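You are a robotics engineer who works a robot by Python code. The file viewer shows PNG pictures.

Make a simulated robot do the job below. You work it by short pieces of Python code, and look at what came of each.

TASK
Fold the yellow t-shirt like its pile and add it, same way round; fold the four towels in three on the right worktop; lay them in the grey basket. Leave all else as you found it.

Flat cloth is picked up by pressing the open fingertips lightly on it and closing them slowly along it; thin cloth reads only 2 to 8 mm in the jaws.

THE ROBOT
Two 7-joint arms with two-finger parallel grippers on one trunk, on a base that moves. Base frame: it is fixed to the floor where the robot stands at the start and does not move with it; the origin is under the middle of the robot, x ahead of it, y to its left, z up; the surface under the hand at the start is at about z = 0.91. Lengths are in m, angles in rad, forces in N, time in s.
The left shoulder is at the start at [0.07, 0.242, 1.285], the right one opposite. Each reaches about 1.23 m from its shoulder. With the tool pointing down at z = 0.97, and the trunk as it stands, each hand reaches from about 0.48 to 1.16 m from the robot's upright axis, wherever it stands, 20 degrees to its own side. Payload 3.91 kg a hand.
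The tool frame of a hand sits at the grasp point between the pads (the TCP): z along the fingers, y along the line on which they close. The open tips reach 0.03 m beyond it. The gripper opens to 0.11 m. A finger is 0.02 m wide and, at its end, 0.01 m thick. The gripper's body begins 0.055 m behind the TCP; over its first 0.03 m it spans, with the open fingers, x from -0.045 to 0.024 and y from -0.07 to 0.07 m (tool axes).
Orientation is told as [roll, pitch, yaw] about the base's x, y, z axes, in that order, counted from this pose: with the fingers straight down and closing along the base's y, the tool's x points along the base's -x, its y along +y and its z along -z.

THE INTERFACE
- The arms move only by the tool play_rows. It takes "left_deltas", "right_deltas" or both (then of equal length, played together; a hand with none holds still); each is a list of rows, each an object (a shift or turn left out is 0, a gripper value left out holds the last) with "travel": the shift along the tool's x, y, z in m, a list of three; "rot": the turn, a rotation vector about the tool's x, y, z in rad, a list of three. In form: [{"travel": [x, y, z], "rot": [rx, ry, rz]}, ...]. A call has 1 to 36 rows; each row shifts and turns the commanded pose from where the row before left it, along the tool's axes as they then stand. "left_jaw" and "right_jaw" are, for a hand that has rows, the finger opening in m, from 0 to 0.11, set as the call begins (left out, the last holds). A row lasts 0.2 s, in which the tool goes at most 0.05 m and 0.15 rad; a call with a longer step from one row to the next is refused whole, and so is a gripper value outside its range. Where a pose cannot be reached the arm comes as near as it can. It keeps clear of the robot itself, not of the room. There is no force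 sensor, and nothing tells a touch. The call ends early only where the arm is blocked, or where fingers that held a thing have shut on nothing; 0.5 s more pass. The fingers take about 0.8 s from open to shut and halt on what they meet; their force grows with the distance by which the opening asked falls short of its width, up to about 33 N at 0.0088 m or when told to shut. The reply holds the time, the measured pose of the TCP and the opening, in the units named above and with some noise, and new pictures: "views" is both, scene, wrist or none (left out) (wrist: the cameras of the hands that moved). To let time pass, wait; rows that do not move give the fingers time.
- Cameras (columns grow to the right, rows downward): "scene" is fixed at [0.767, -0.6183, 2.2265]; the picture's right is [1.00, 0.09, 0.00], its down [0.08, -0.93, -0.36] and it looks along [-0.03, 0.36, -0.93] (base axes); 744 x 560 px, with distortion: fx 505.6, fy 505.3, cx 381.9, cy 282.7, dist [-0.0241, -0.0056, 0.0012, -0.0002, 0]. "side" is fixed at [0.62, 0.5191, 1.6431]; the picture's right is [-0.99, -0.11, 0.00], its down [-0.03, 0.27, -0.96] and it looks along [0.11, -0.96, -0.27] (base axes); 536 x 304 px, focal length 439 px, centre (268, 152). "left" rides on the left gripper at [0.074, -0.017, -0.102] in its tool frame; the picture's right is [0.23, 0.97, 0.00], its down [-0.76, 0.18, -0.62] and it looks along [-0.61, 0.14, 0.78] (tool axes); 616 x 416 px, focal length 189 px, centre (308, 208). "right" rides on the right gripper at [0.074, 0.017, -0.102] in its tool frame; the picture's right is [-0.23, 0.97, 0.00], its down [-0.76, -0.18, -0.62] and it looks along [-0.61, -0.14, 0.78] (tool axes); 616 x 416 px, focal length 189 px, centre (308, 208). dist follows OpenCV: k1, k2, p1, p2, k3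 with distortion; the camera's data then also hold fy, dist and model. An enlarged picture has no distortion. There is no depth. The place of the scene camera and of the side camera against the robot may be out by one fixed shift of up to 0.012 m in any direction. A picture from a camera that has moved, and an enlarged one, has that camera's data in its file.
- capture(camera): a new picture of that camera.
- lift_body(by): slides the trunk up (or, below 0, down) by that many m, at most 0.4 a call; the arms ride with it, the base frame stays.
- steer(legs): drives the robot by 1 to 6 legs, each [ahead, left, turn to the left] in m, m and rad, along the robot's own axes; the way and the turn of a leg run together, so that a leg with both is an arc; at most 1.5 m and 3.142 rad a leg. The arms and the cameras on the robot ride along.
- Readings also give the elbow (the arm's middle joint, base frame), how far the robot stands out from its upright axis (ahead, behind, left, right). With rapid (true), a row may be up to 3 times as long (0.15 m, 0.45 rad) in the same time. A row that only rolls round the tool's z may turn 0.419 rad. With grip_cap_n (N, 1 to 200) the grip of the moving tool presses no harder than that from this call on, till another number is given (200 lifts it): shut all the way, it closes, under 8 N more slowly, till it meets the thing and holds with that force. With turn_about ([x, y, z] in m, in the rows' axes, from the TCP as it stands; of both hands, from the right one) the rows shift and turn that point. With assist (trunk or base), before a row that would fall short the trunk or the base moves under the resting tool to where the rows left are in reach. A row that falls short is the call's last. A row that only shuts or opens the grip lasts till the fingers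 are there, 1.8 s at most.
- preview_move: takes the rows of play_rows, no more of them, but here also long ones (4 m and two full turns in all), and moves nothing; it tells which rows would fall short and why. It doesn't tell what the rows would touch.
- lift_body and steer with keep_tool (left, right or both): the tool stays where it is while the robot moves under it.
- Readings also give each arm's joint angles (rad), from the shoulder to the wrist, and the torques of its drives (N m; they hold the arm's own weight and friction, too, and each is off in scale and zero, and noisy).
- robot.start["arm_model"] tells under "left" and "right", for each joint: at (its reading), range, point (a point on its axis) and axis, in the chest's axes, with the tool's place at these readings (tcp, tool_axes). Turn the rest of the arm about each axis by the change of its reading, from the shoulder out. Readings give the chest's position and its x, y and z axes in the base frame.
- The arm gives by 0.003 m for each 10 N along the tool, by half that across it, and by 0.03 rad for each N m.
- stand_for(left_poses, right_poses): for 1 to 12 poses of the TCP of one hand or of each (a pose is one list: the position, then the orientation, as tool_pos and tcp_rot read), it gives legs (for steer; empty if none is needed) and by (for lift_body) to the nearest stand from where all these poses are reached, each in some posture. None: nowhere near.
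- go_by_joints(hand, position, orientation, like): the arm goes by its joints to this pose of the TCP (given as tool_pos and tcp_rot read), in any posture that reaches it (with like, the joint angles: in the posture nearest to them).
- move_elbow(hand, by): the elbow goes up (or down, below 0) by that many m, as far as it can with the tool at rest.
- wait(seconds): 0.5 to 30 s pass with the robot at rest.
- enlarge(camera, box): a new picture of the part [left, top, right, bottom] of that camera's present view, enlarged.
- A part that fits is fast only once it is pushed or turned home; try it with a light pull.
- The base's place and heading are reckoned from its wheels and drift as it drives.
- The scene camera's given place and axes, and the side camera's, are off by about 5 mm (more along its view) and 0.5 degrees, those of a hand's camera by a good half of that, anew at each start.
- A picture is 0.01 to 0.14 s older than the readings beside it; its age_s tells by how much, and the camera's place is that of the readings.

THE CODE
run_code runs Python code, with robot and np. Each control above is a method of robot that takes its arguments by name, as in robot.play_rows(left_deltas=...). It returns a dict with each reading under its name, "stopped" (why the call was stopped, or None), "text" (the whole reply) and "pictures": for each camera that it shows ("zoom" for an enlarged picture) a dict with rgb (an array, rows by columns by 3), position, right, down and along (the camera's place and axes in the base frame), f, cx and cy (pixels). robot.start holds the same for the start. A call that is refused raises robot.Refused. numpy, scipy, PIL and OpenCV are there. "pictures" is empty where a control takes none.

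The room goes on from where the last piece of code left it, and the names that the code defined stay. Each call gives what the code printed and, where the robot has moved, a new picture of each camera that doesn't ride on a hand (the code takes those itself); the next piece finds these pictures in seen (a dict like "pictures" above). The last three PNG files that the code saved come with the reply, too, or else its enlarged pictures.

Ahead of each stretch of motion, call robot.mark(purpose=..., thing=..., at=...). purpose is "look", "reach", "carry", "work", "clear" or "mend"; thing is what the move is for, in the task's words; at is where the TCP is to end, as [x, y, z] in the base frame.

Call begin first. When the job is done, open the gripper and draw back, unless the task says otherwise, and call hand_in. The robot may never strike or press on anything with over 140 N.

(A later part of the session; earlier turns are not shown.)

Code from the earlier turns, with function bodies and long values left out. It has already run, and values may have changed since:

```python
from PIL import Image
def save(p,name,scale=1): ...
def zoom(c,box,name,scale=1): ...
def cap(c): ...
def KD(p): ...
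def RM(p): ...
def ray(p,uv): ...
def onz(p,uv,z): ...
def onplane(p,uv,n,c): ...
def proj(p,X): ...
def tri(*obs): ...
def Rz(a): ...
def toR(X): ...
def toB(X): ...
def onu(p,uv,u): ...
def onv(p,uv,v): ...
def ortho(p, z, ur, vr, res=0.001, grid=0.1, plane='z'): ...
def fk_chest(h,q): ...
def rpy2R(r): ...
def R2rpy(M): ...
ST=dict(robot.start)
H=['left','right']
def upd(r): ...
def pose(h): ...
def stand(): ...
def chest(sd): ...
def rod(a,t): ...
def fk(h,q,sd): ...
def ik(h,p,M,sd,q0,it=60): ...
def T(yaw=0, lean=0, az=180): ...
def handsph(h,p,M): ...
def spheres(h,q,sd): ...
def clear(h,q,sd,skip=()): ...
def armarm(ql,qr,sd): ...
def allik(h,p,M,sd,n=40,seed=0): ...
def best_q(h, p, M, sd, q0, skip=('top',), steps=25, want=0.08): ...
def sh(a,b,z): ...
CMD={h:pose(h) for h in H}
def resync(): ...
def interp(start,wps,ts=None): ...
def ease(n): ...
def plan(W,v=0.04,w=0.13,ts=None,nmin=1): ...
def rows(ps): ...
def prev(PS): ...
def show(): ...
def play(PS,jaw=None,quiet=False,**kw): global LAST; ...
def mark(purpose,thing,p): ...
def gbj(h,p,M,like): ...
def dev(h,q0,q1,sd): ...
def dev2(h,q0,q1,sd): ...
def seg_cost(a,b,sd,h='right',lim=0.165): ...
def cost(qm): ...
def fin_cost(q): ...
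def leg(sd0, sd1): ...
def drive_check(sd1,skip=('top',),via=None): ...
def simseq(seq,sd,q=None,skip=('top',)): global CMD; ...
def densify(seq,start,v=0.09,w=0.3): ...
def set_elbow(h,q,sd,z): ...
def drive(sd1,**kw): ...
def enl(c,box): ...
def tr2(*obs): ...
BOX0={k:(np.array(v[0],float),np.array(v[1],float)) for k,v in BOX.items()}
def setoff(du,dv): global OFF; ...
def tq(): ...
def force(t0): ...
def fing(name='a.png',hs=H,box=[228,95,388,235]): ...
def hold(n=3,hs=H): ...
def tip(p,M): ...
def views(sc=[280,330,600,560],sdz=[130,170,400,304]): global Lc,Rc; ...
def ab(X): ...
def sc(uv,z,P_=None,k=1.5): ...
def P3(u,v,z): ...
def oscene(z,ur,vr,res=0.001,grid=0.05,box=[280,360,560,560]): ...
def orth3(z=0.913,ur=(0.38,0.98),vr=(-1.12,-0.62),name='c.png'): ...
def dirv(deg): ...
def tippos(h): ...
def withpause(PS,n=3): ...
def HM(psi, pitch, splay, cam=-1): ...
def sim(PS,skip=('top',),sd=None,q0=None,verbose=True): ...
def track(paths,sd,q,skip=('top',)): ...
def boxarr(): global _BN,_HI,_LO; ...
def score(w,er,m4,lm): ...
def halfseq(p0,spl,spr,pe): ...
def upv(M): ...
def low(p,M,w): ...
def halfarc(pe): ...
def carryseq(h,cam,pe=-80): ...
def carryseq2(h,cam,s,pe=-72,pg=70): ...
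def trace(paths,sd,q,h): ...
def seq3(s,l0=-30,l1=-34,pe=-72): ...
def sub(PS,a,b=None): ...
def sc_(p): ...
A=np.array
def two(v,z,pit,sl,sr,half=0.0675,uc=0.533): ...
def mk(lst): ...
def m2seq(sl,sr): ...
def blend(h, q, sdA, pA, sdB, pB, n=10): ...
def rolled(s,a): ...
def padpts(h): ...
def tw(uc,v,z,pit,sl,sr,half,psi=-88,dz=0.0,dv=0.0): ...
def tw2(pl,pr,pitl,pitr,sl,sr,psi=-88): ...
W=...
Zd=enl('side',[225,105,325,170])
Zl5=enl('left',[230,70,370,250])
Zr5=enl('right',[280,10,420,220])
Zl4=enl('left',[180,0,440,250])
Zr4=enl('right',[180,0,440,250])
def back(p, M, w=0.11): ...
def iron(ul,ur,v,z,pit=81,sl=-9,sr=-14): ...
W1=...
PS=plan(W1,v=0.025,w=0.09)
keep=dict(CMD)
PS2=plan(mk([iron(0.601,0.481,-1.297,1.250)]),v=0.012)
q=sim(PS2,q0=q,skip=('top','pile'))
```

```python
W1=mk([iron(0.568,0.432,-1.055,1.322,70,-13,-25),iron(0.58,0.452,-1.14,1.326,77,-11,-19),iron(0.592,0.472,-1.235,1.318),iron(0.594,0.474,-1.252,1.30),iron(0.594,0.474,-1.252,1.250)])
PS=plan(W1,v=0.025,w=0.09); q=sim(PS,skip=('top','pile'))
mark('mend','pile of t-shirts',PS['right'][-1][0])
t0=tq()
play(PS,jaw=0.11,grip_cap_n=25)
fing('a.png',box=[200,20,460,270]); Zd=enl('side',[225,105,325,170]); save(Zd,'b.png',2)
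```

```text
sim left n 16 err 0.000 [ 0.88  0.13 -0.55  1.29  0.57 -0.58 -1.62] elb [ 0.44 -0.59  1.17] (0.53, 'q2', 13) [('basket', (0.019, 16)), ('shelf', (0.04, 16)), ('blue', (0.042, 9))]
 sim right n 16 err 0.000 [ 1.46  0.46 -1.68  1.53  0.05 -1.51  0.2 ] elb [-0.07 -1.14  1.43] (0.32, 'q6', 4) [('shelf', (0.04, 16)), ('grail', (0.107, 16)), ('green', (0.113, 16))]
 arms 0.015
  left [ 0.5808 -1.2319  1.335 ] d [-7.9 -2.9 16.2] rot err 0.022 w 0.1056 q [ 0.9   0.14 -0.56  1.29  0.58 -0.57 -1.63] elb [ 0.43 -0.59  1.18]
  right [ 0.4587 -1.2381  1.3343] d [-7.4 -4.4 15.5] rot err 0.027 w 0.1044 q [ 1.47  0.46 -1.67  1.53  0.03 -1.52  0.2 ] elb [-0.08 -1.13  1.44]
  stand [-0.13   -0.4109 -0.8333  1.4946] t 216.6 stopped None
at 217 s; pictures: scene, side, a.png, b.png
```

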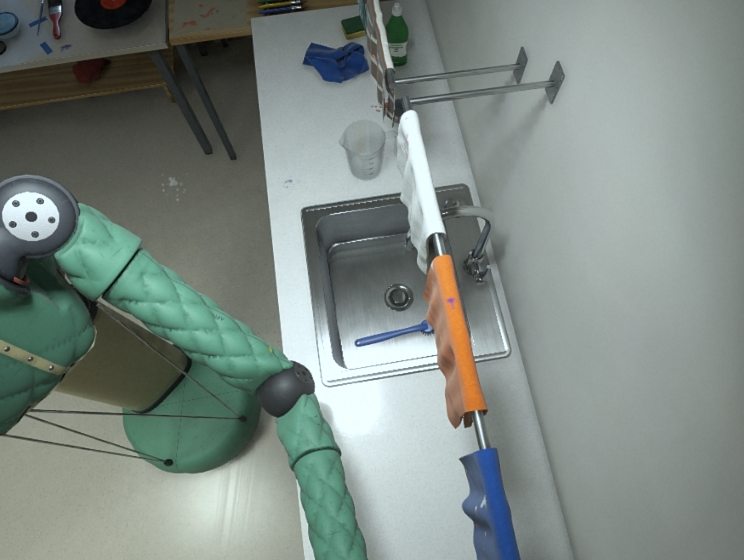

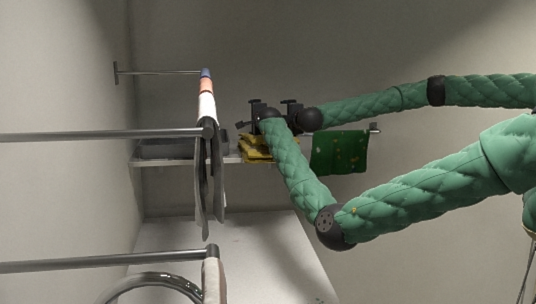

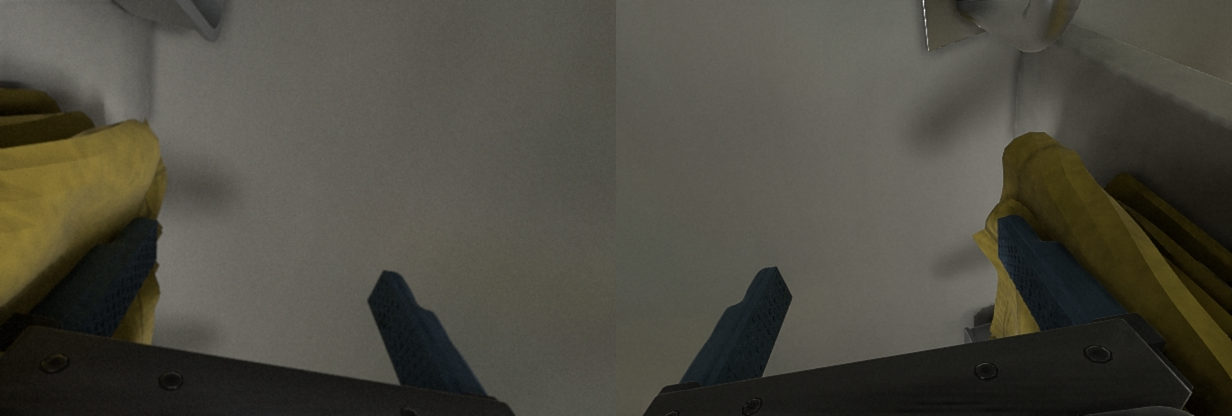

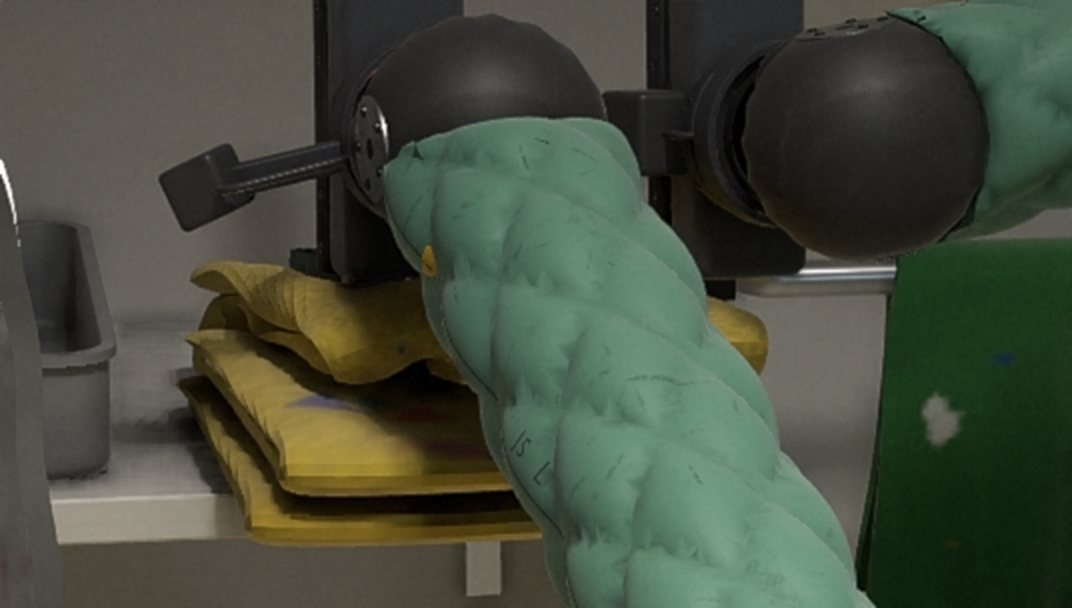

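```python
views(sc=[240,380,520,560],sdz=[200,100,340,190])
for uv in [(250,538),(283,490),(180,383),(190,337),(340,378)]:
    print(uv,[onv(Zd,A(uv)/2,v_).round(3) for v_ in(-1.0,-1.05,-1.1,-1.2)])
print(tq(),t0)
```

```text
(250, 538) [array([ 0.62 , -1.   ,  1.232]), array([ 0.616, -1.05 ,  1.216]), array([ 0.612, -1.1  ,  1.201]), array([ 0.604, -1.2  ,  1.171])]
(283, 490) [array([ 0.609, -1.   ,  1.248]), array([ 0.604, -1.05 ,  1.234]), array([ 0.6  , -1.1  ,  1.219]), array([ 0.591, -1.2  ,  1.19 ])]
(180, 383) [array([ 0.643, -1.   ,  1.288]), array([ 0.64 , -1.05 ,  1.275]), array([ 0.637, -1.1  ,  1.261]), array([ 0.631, -1.2  ,  1.235])]
(190, 337) [array([ 0.64 , -1.   ,  1.304]), array([ 0.636, -1.05 ,  1.291]), array([ 0.633, -1.1  ,  1.279]), array([ 0.626, -1.2  ,  1.253])]
(340, 378) [array([ 0.589, -1.   ,  1.288]), array([ 0.583, -1.05 ,  1.274]), array([ 0.578, -1.1  ,  1.261]), array([ 0.568, -1.2  ,  1.235])]
{'left': array([36.13,  5.15,  4.56, -2.97, -0.52, -4.04,  0.61]), 'right': array([16.69, -7.58, -0.94,  3.99,  6.39,  2.06, -0.04])} {'left': array([64.5 ,  4.14, 13.97, 13.4 , -0.85,  0.68,  0.43]), 'right': array([45.45, -0.25, 17.53, -0.26, -0.74, -0.06, -0.35])}
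at 221 s; pictures: a.png, b.png
```

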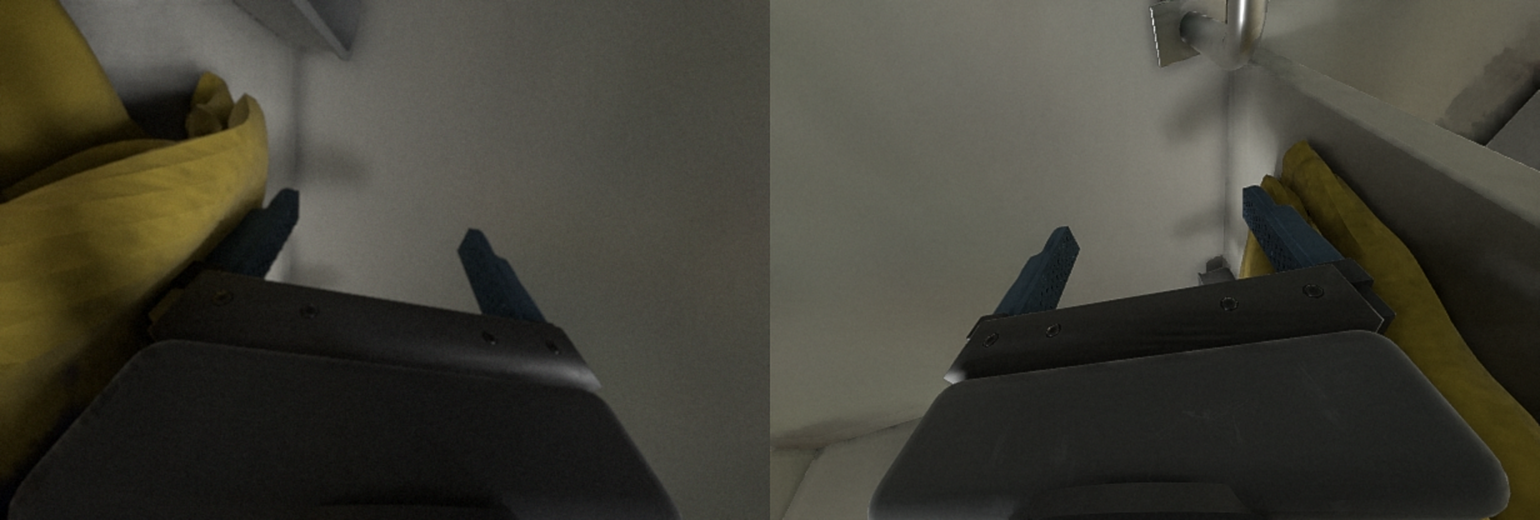

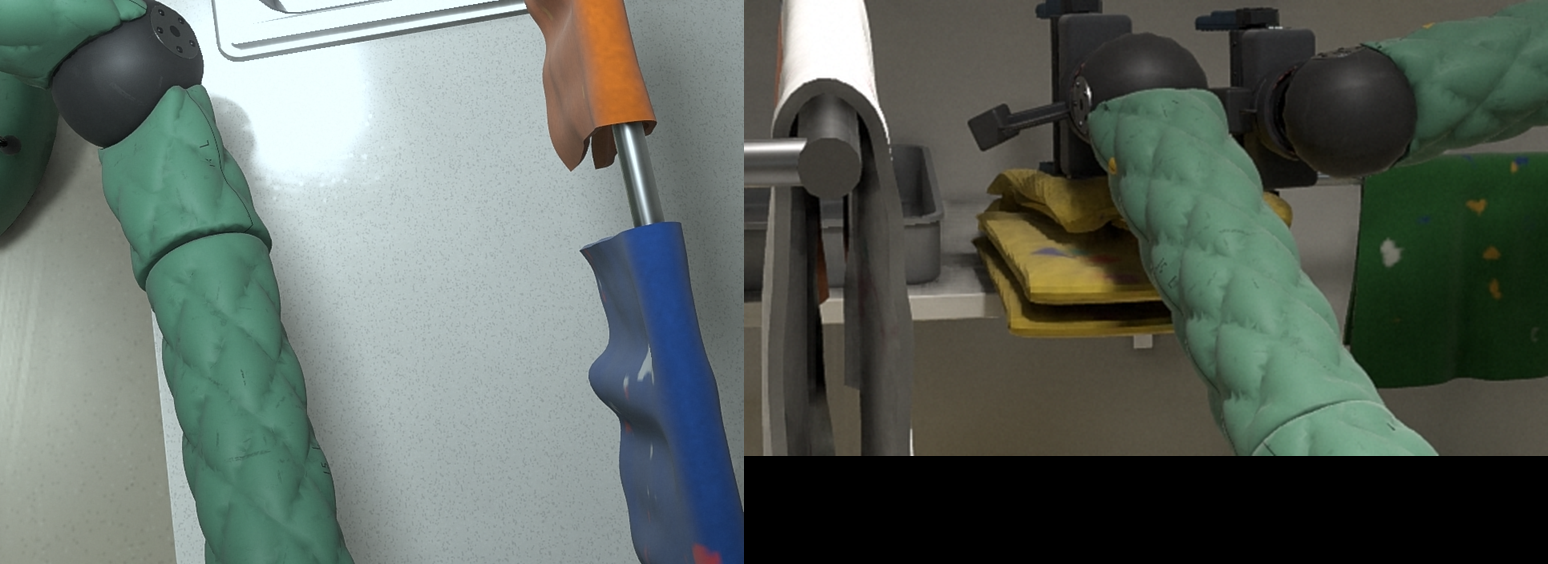

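```python
r=robot.capture(camera='side'); print([k for k in r if k!='pictures'][:6])
if 'left_tool_pos' in r: upd(r)
show()
d={h:pose(h)[0][2]-CMD[h][0][2] for h in H}; print(d)
mark('mend','pile of t-shirts',pose('right')[0])
PS=plan({h:[(CMD[h][0]+P3(0,0,max(0,d[h]-0.003)),CMD[h][1])] for h in H},v=0.01)
play(PS)
fing('a.png',box=[0,0,616,416]); Zd=enl('side',[225,105,325,170]); save(Zd,'b.png',2)
```

```text
['stopped', 'text', 'taken']
  left [ 0.5808 -1.2319  1.335 ] d [-7.9 -2.9 16.2] rot err 0.022 w 0.1056 q [ 0.9   0.14 -0.56  1.29  0.58 -0.57 -1.63] elb [ 0.43 -0.59  1.18]
  right [ 0.4587 -1.2381  1.3343] d [-7.4 -4.4 15.5] rot err 0.027 w 0.1044 q [ 1.47  0.46 -1.67  1.53  0.03 -1.52  0.2 ] elb [-0.08 -1.13  1.44]
  stand [-0.13   -0.4109 -0.8333  1.4946] t 216.6 stopped None
{'left': np.float64(0.016165002945691676), 'right': np.float64(0.01554662707519161)}
  left [ 0.5857 -1.2325  1.3352] d [-2.9 -3.4  3.2] rot err 0.002 w 0.109 q [ 0.89  0.13 -0.53  1.32  0.56 -0.61 -1.62] elb [ 0.43 -0.59  1.18]
  right [ 0.4634 -1.2361  1.3315] d [-2.7 -2.4  0.2] rot err 0.006 w 0.11 q [ 1.48  0.47 -1.68  1.55  0.06 -1.52  0.19] elb [-0.09 -1.14  1.45]
  stand [-0.1298 -0.4108 -0.8313  1.4939] t 225.7 stopped None
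at 226 s; pictures: scene, side, a.png, b.png
```

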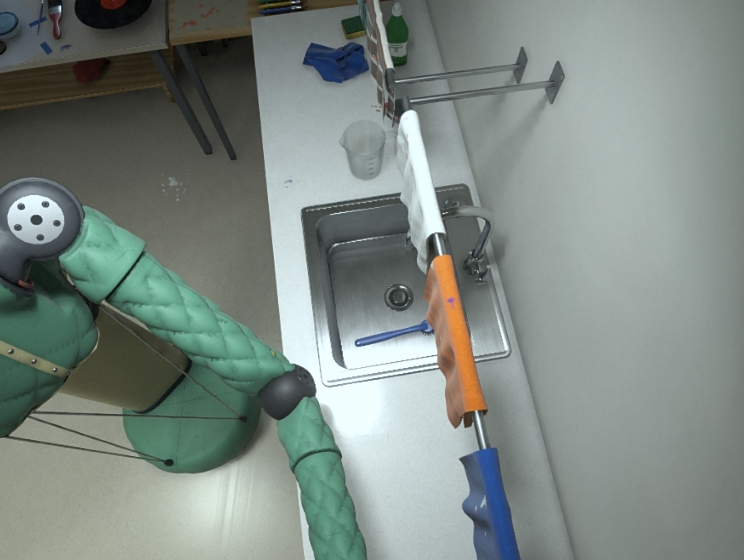

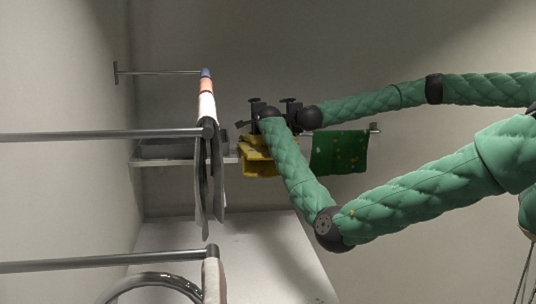

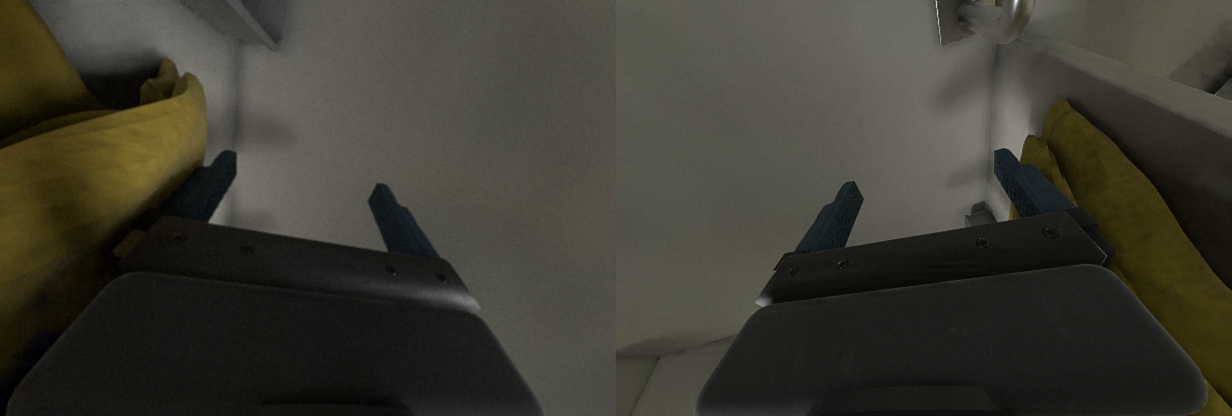

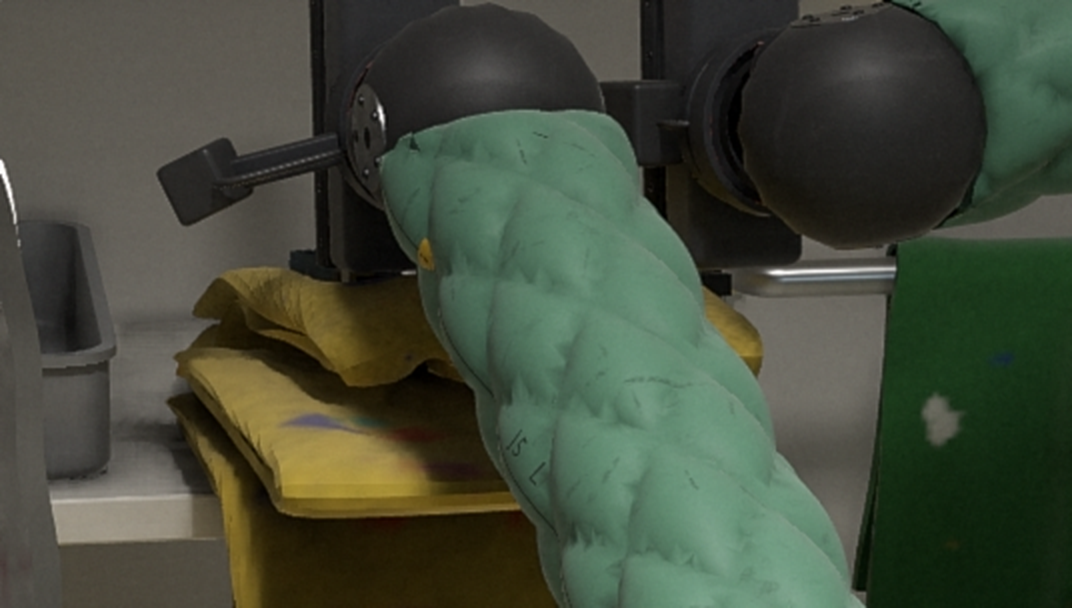

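```python
Zd=enl('side',[215,110,325,195]); save(Zd,'a.png',2.4)
Lc=cap('left'); Rc=cap('right'); save(Lc,'b.png',2); save(Rc,'c.png',2)
print(robot.capture(camera='side')['text'][:300])
```

```text
taken
at 226 s; pictures: a.png, b.png, c.png
```

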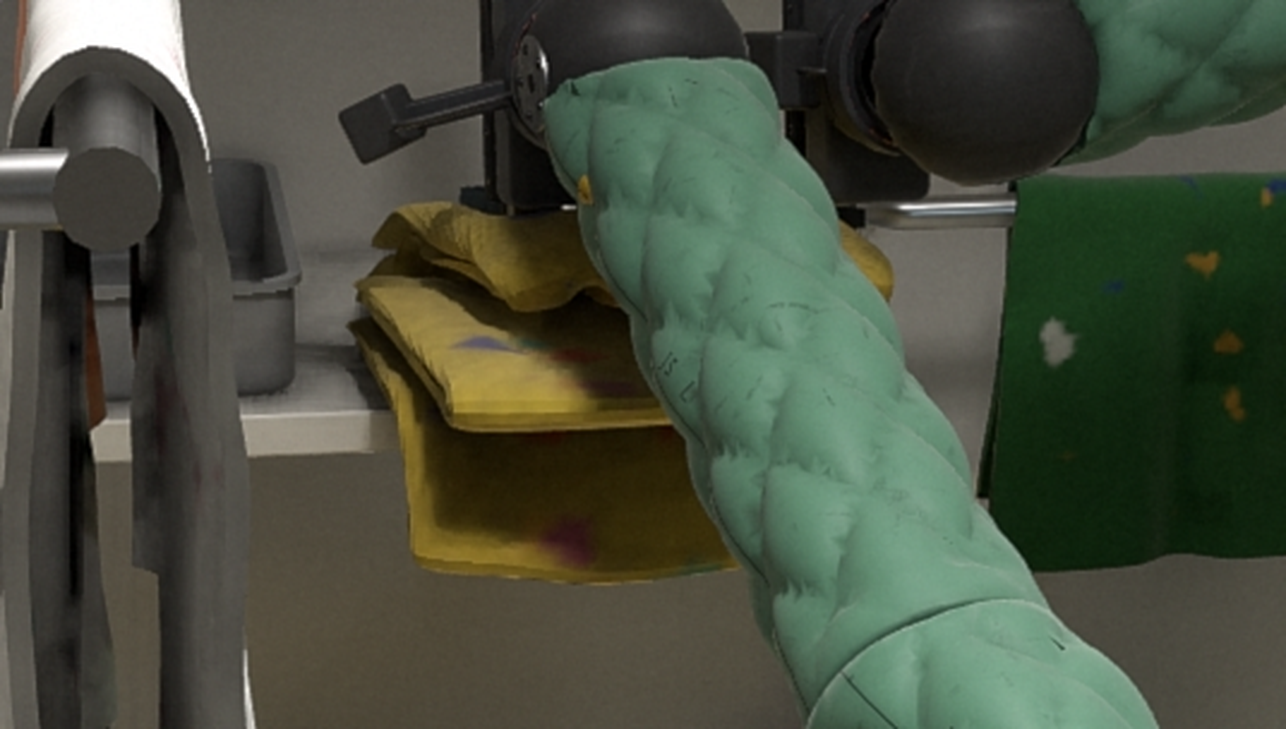

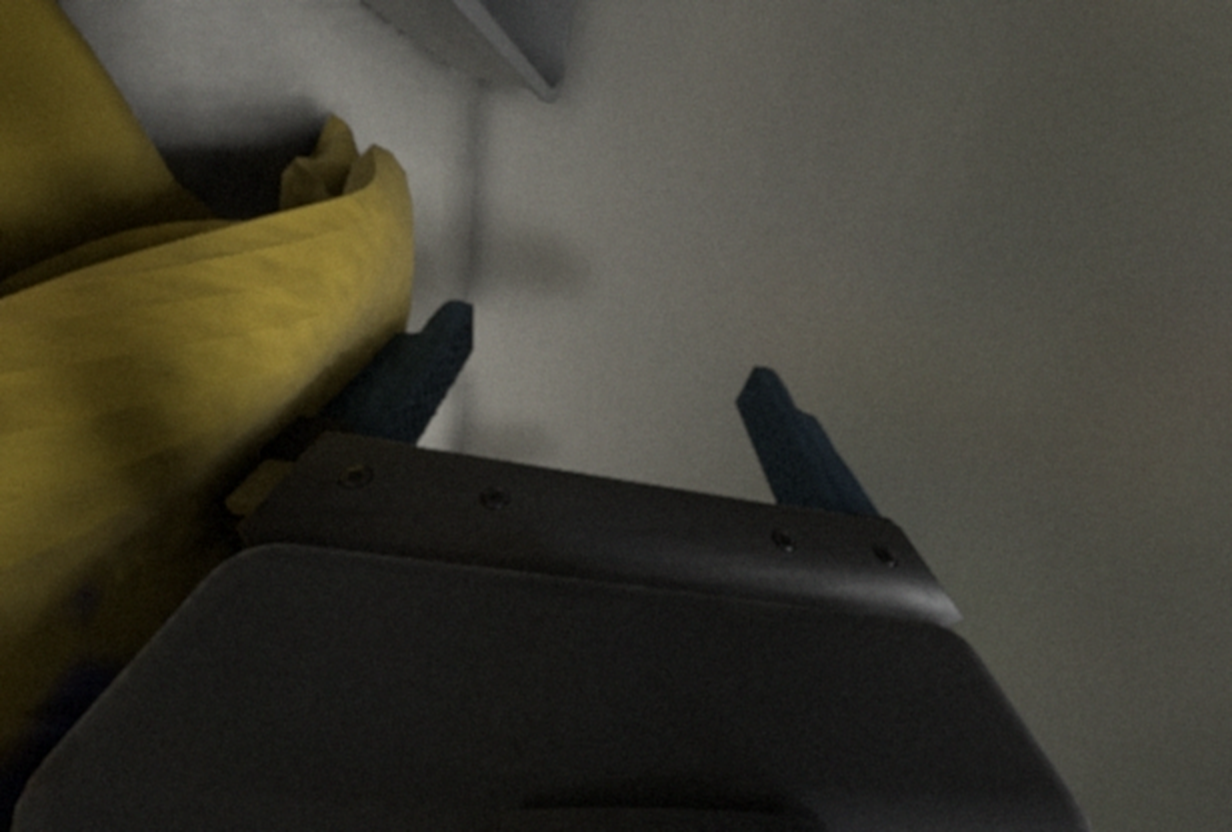

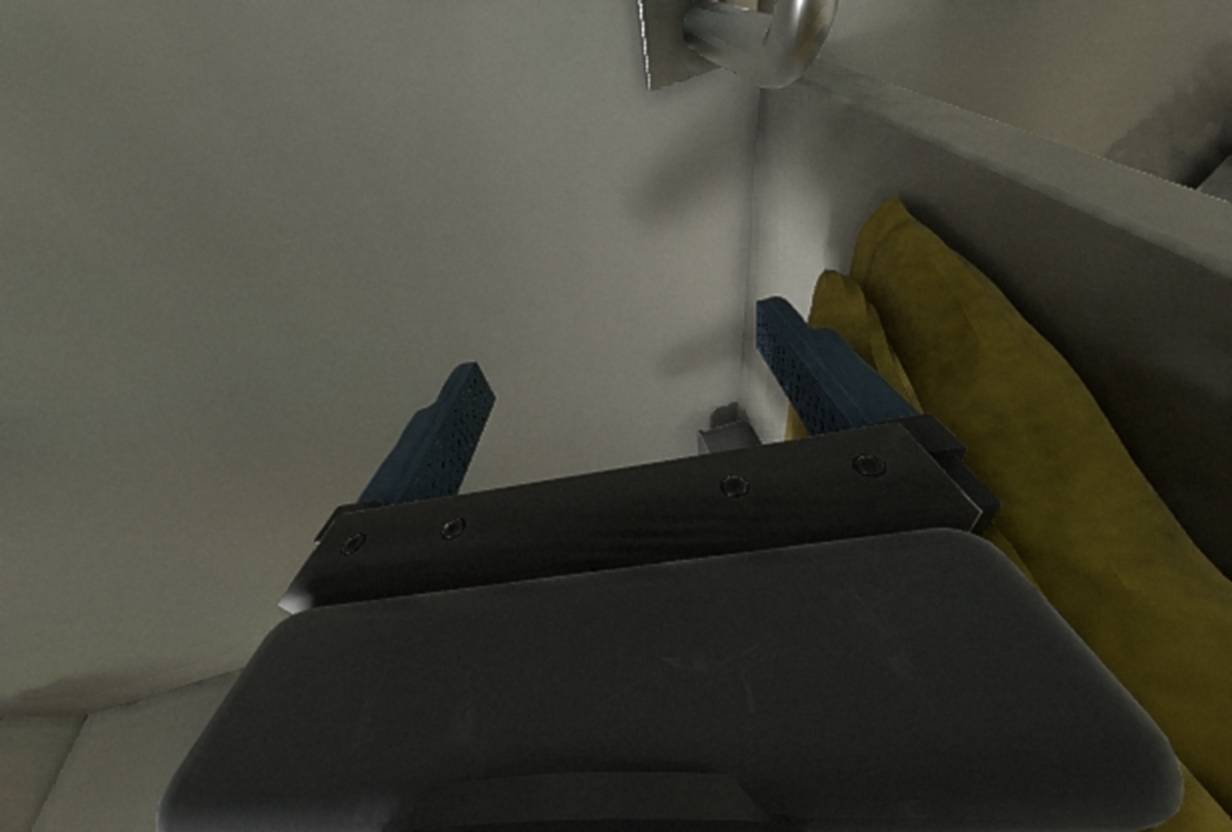

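```python
print('L: middle shirt collar edge',[[toR(onz(Lc,A(uv)/2,z)).round(3) for z in (1.23,1.25)] for uv in [(55,0),(175,175),(210,215)]])
print('L: new shirt corners',[[toR(onz(Lc,A(uv)/2,z)).round(3) for z in (1.225,1.25)] for uv in [(335,118),(378,148)]])
print('R: new shirt corners',[[toR(onz(Rc,A(uv)/2,z)).round(3) for z in (1.225,1.245)] for uv in [(895,200),(828,270),(1060,350),(1225,575)]])
# side camera registered on known earlier points
Zs1=enl('side',[225,105,325,170])
ref=[(P3(0.6276,-1.1318,1.2253),(250,455)),(P3(0.6171,-1.1145,1.2462),None)]
for X,uv in ref: print(X,(proj(Zs1,toB(X))[0]*2).round(0),uv)
C,Rr=handsph('left',*pose('left')); print('left cam',C[-3].round(3),(proj(Zs1,toB(C[-3]))[0]*2).round(0),'seen 200,180')
for v_ in (-1.094,-1.105): print('shelf edge',(proj(Zs1,toB(P3(0.68,v_,1.22)))[0]*2).round(0),'seen y 499')
for nm,uv in [('mid collar corner',(358,285)),('mid nose',(450,418)),('bot collar corner',(350,325)),('bot bend',(398,400)),('bot nose',(420,562)),('new nose',(525,305)),('pink mid',(605,388)),('blue mid',(485,343)),('pink bot',(570,540))]:
    print(nm,[onv(Zd,A(uv)/2.4,v_).round(3)[[0,2]] for v_ in(-0.95,-1.0,-1.05,-1.1,-1.15,-1.2)])
for h in H: print(h,fk(h,ST[h+'_joint angles'],stand())[2][[3,5]].round(3))
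```

```text
L: middle shirt collar edge [[array([ 0.648, -1.188,  1.23 ]), array([ 0.646, -1.174,  1.25 ])], [array([ 0.625, -1.199,  1.23 ]), array([ 0.627, -1.183,  1.25 ])], [array([ 0.617, -1.205,  1.23 ]), array([ 0.621, -1.187,  1.25 ])]]
L: new shirt corners [[array([ 0.646, -1.252,  1.225]), array([ 0.644, -1.221,  1.25 ])], [array([ 0.641, -1.272,  1.225]), array([ 0.64 , -1.236,  1.25 ])]]
R: new shirt corners [[array([ 0.443, -1.266,  1.225]), array([ 0.428, -1.245,  1.245])], [array([ 0.483, -1.289,  1.225]), array([ 0.46 , -1.263,  1.245])], [array([ 0.451, -1.201,  1.225]), array([ 0.434, -1.193,  1.245])], [array([ 0.469, -1.152,  1.225]), array([ 0.448, -1.153,  1.245])]]
[ 0.6276 -1.1318  1.2253] [201. 454.] (250, 455)
[ 0.6171 -1.1145  1.2462] [232. 411.] None
left cam [ 0.645 -1.106  1.338] [153. 175.] seen 200,180
shelf edge [ 65. 501.] seen y 499
shelf edge [ 64. 493.] seen y 499
mid collar corner [array([0.647, 1.31 ]), array([0.644, 1.297]), array([0.64 , 1.284]), array([0.637, 1.271]), array([0.634, 1.258]), array([0.631, 1.245])]
mid nose [array([0.615, 1.259]), array([0.61 , 1.244]), array([0.606, 1.229]), array([0.601, 1.215]), array([0.597, 1.2  ]), array([0.592, 1.185])]
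bot collar corner [array([0.65 , 1.295]), array([0.647, 1.282]), array([0.644, 1.268]), array([0.641, 1.255]), array([0.638, 1.241]), array([0.635, 1.228])]
bot bend [array([0.633, 1.266]), array([0.63 , 1.252]), array([0.626, 1.237]), array([0.622, 1.223]), array([0.618, 1.208]), array([0.615, 1.194])]
bot nose [array([0.626, 1.205]), array([0.622, 1.188]), array([0.618, 1.171]), array([0.614, 1.154]), array([0.61 , 1.137]), array([0.606, 1.12 ])]
new nose [array([0.587, 1.3  ]), array([0.582, 1.287]), array([0.576, 1.274]), array([0.571, 1.26 ]), array([0.565, 1.247]), array([0.56 , 1.234])]
pink mid [array([0.558, 1.268]), array([0.552, 1.254]), array([0.545, 1.239]), array([0.538, 1.225]), array([0.532, 1.21 ]), array([0.525, 1.196])]
blue mid [array([0.602, 1.286]), array([0.597, 1.273]), array([0.592, 1.259]), array([0.587, 1.245]), array([0.582, 1.232]), array([0.577, 1.218])]
pink bot [array([0.571, 1.211]), array([0.565, 1.194]), array([0.559, 1.177]), array([0.553, 1.161]), array([0.547, 1.144]), array([0.541, 1.127])]
left [[ 0.437 -0.593  1.177]
 [ 0.55  -1.041  1.37 ]]
right [[-0.074 -1.141  1.444]
 [ 0.412 -1.048  1.366]]
at 226 s; pictures: 426_zoom.png
```

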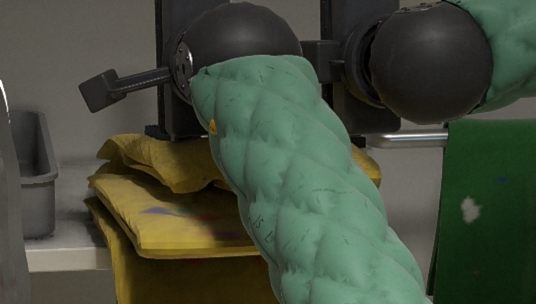

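```python
BOX0['pile']=(A([0.445,-1.27,1.22])-OFF,A([0.65,-0.99,1.258])-OFF); setoff(*OFF[:2]); boxarr()
keep=dict(CMD)
Mpin=HM(-8,48,0,-1)
pr,Mr_=CMD['right']
Wp={'right':[(pr+P3(-0.002,0.003,0.035),Mr_),tip(P3(0.455,-1.215,1.375),HM(-70,66,-12,-1)),tip(P3(0.45,-1.165,1.35),HM(-38,54,-6,-1)),tip(P3(0.478,-1.137,1.315),Mpin),tip(P3(0.494,-1.137,1.285),Mpin)]}
PSp=plan(Wp,v=0.025,w=0.12); q=sim(PSp,skip=('top','pile')); prev(PSp)
for i,(p,M) in enumerate(PSp['right']):
    qq,_=ik('right',p,M,stand(),ST['right_joint angles']); print(i,(p+0.03*M[:,2]).round(3),round(armarm(ST['left_joint angles'],qq,stand()),3),round(float((p+0.03*M[:,2]-upv(M)*0.065)[2]),3))
CMD['right']=PSp['right'][-1]
pl,Ml_=CMD['left']
Wl={'left':[(pl+P3(0,0.003,0.04),Ml_),tip(P3(0.585,-1.10,1.375),HM(-88,83,-9,1)),tip(P3(0.57,-0.96,1.33),HM(-88,88,-8,1)),tip(P3(0.555,-0.935,1.25),HM(-88,97,-6,1)),tip(P3(0.555,-0.95,1.205),HM(-88,102,-6,1))]}
PSl=plan(Wl,v=0.035,w=0.12); q2=sim(PSl,q0=q,skip=('top','pile'))
CMD.update(keep)
```

```text
sim right n 15 err 0.000 [ 1.59  0.64 -1.71  1.65  1.19 -0.67 -1.04] elb [-0.16 -1.17  1.5 ] (0.48, 'q6', 1) [('shelf', (0.052, 0)), ('green', (0.097, 15)), ('grail', (0.101, 15))]
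 arms 0.013
 preview: every row is in reach
0 [ 0.474 -1.262  1.327] 0.013 1.263
1 [ 0.474 -1.261  1.348] 0.015 1.284
2 [ 0.472 -1.257  1.365] 0.028 1.301
3 [ 0.466 -1.244  1.372] 0.038 1.309
4 [ 0.459 -1.228  1.375] 0.053 1.314
5 [ 0.455 -1.214  1.375] 0.068 1.316
6 [ 0.453 -1.202  1.372] 0.083 1.314
7 [ 0.451 -1.189  1.366] 0.091 1.31
8 [ 0.45  -1.178  1.359] 0.097 1.304
9 [ 0.45  -1.168  1.352] 0.101 1.299
10 [ 0.452 -1.159  1.345] 0.099 1.294
11 [ 0.458 -1.15   1.339] 0.092 1.288
12 [ 0.466 -1.142  1.33 ] 0.081 1.28
13 [ 0.476 -1.138  1.318] 0.067 1.269
14 [ 0.487 -1.137  1.3  ] 0.049 1.251
15 [ 0.494 -1.137  1.285] 0.035 1.237
 sim left n 20 err 0.000 [ 0.33  0.56 -0.51  1.84  0.81 -0.05 -1.7 ] elb [ 0.43 -0.26  1.06] (0.52, 'q4', 15) [('basket', (0.031, 0)), ('blue', (0.035, 6)), ('shelf', (0.053, 0))]
 arms 0.030
at 226 s; pictures: scene, side
```

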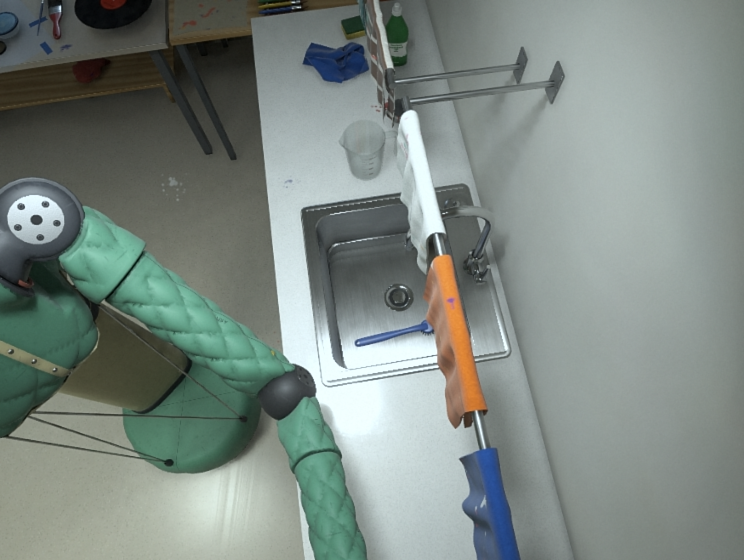

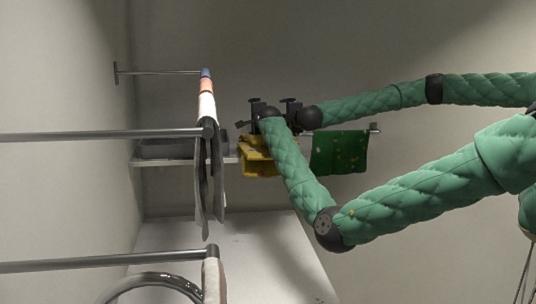

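```python
Wp={'right':[tip(P3(0.468,-1.25,1.345),HM(-84,78,-14,-1)),tip(P3(0.452,-1.205,1.355),HM(-65,64,-11,-1)),tip(P3(0.452,-1.16,1.34),HM(-34,53,-5,-1)),tip(P3(0.478,-1.139,1.312),Mpin),tip(P3(0.494,-1.137,1.285),Mpin)]}
PSp=plan(Wp,v=0.025,w=0.12); PSp={'right':[PSp['right'][0]]*2+PSp['right']}; sim(PSp,skip=('top','pile'))
mark('mend','pile of t-shirts',PSp['right'][-1][0])
play(PSp,jaw={'right':0.002})
Rc=cap('right'); save(Rc,'a.png',2); Zd=enl('side',[215,110,325,195]); save(Zd,'b.png',2)
```

```text
sim right n 16 err 0.000 [ 1.61  0.64 -1.73  1.65  1.19 -0.65 -1.04] elb [-0.16 -1.17  1.5 ] (0.49, 'q6', 0) [('shelf', (0.052, 0)), ('green', (0.097, 16)), ('grail', (0.101, 16))]
 arms 0.013
  left [ 0.5859 -1.2324  1.3352] d [-2.7 -3.4  3.2] rot err 0.004 w 0.109 q [ 0.89  0.13 -0.53  1.31  0.56 -0.61 -1.62] elb [ 0.43 -0.59  1.18]
  right [ 0.4696 -1.1365  1.3052] d [-2.3 -2.6  0.1] rot err 0.003 w 0.0 q [ 1.59  0.64 -1.7   1.66  1.18 -0.67 -1.03] elb [-0.17 -1.16  1.5 ]
  stand [-0.1298 -0.4108 -0.8313  1.4968] t 233.0 stopped None
at 233 s; pictures: scene, side, a.png, b.png
```

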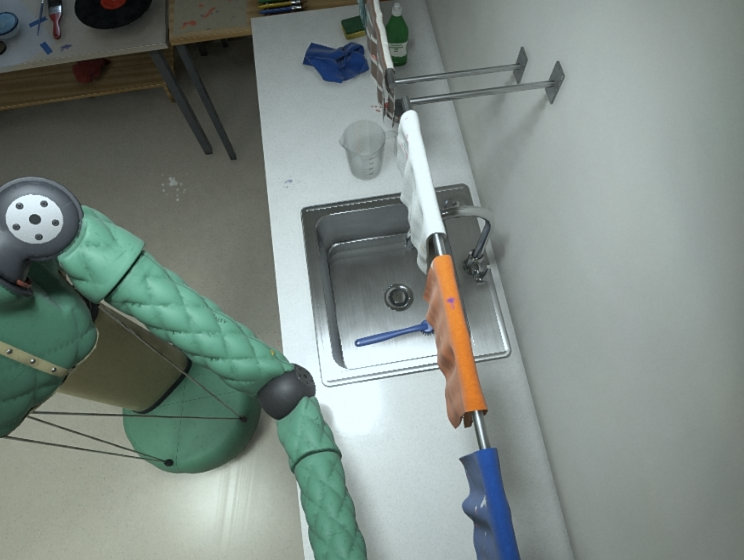

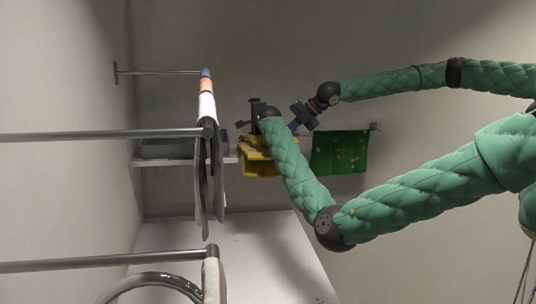

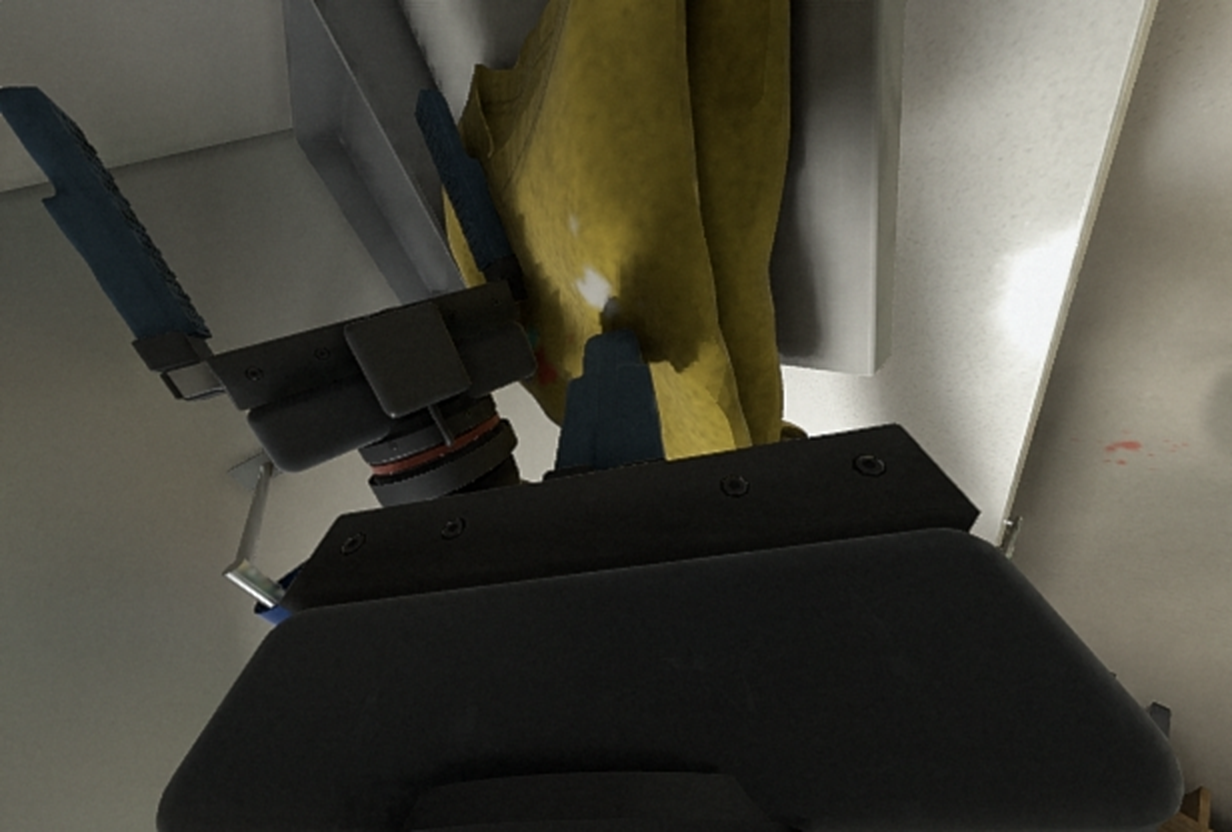

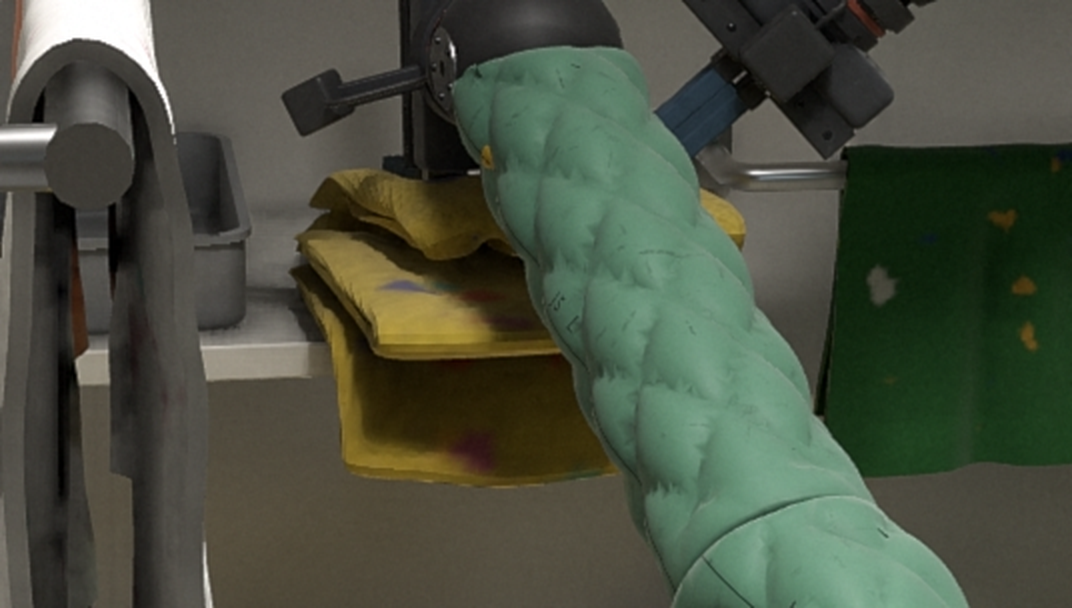

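```python
print(onu(Rc,A([795,425])/2,0.47),toR(onz(Rc,A([800,428])/2,1.245)))
mark('mend','pile of t-shirts',P3(0.48,-1.135,1.29))
t0=tq()
for z in (1.276,1.271,1.267,1.263):
    play(plan({'right':[tip(P3(0.504,-1.135,z),Mpin)]},v=0.008),quiet=True)
    dz=pose('right')[0][2]-CMD['right'][0][2]; print(z,round(dz*1000,1),force(t0),round((pose('left')[0][2]-CMD['left'][0][2])*1000,1))
    if dz>0.0012 or force(t0)['right'][2]>2.5: break
Rc=cap('right'); save(Rc,'a.png',1.6); Zd=enl('side',[215,110,325,195]); save(Zd,'b.png',2)
```

```text
[ 0.47   -1.0549  1.2033] [ 0.4423 -1.0921  1.245 ]
1.276 1.4 {'left': array([-2.5,  5.6, -1.5]), 'right': array([ 0.8, -0.2,  2. ])} 3.4
at 234 s; pictures: scene, side, a.png, b.png
```

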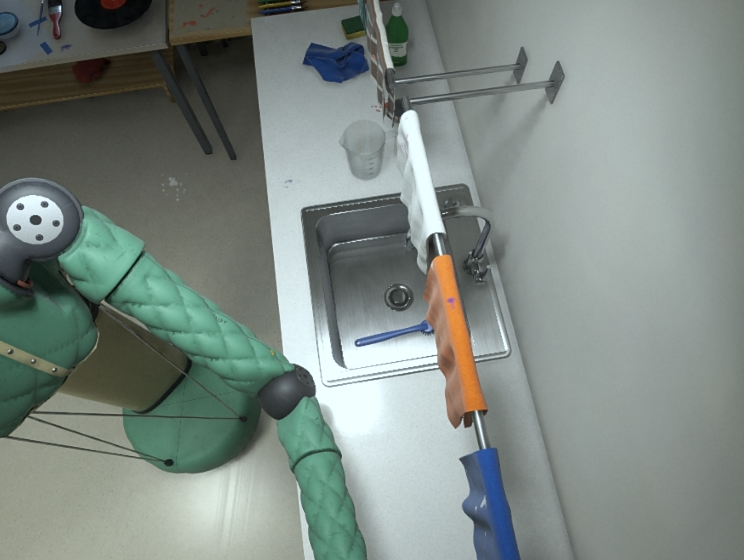

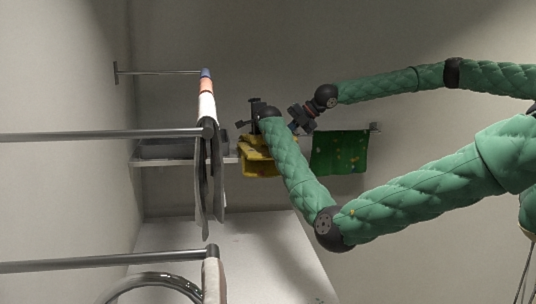

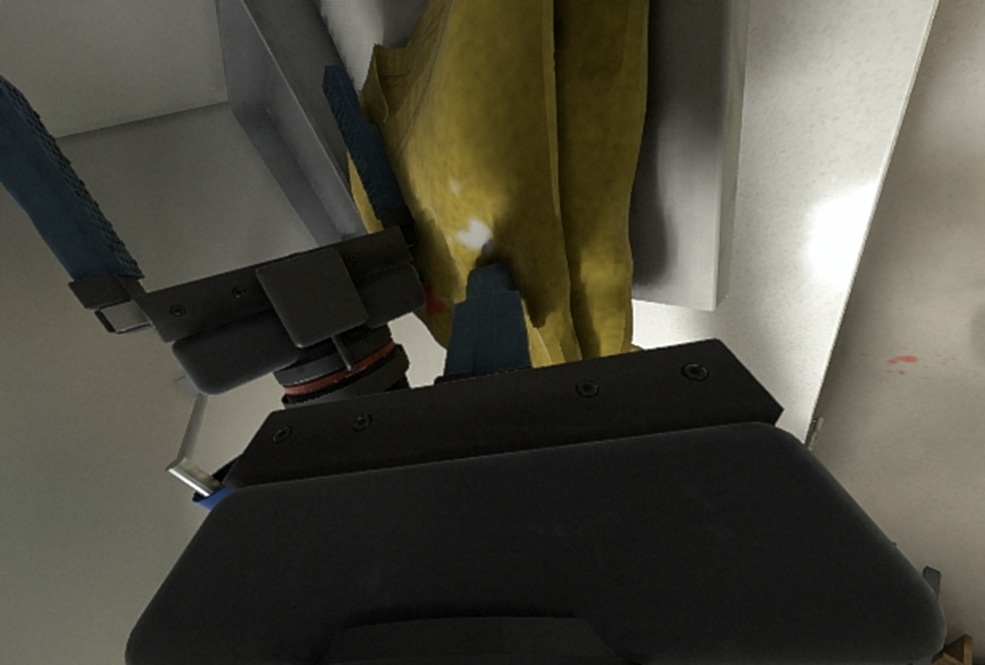

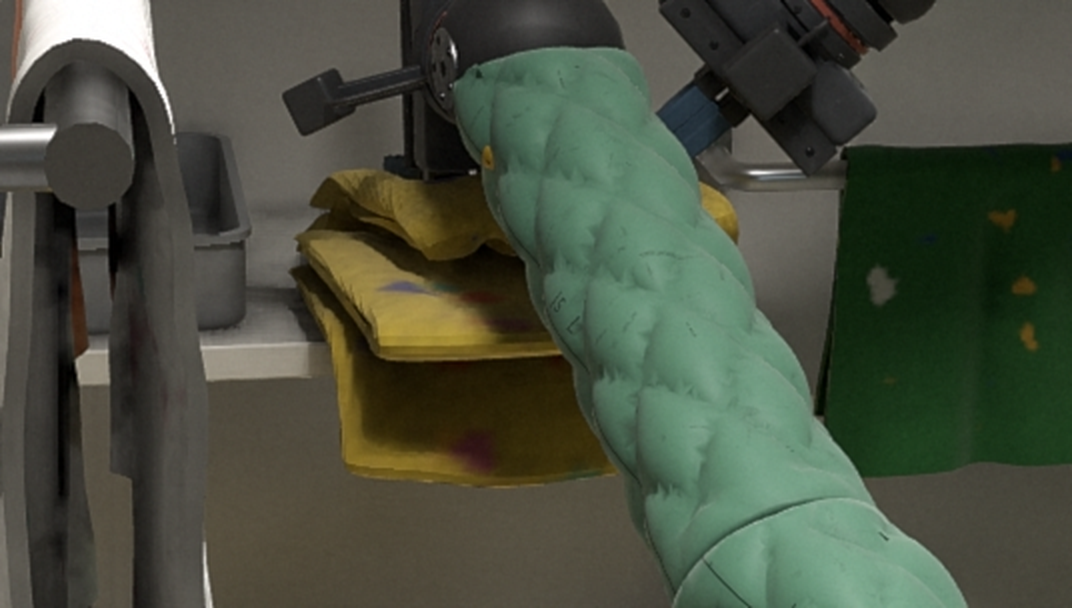

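```python
pl,Ml_=CMD['left']
W={'left':[(pl+P3(0,0.001,0.012),Ml_),(pl+P3(0.002,0.004,0.04),Ml_)],'right':[tip(P3(0.504,-1.135,1.2745),Mpin),tip(P3(0.504,-1.135,1.274),Mpin)]}
PS=plan(W,v=0.012); sim(PS,skip=('top','pile'))
mark('mend','pile of t-shirts',P3(0.555,-0.92,1.2))
play(PS); print(force(t0))
Rc=cap('right'); Lc=cap('left'); Image.fromarray(np.hstack([Lc['rgb'],Rc['rgb']])).save('a.png'); Zd=enl('side',[215,110,325,195]); save(Zd,'b.png',2)
```

```text
sim left n 5 err 0.000 [ 0.92  0.13 -0.53  1.32  0.57 -0.65 -1.61] elb [ 0.44 -0.6   1.19] (0.53, 'q2', 3) [('basket', (0.031, 0)), ('shelf', (0.053, 0)), ('blue', (0.066, 5))]
 sim right n 5 err 0.000 [ 1.59  0.62 -1.72  1.63  1.18 -0.65 -1.03] elb [-0.15 -1.16  1.49] (0.84, 'q3', 0) [('shelf', (0.066, 5)), ('green', (0.094, 5)), ('grail', (0.095, 5))]
 arms 0.022
  left [ 0.5887 -1.2275  1.3723] d [-1.9 -2.4  0.3] rot err 0.002 w 0.11 q [ 0.92  0.14 -0.53  1.34  0.57 -0.66 -1.59] elb [ 0.44 -0.59  1.2 ]
  right [ 0.4794 -1.1352  1.2968] d [-2.6 -3.3  2.7] rot err 0.001 w 0.0 q [ 1.6   0.62 -1.72  1.64  1.17 -0.66 -1.02] elb [-0.16 -1.16  1.5 ]
  stand [-0.1298 -0.4108 -0.8313  1.4934] t 236.0 stopped None
{'left': array([-1.9,  8.9, -7.9]), 'right': array([ 0.2, -1.2,  4.7])}
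at 236 s; pictures: scene, side, a.png, b.png
```

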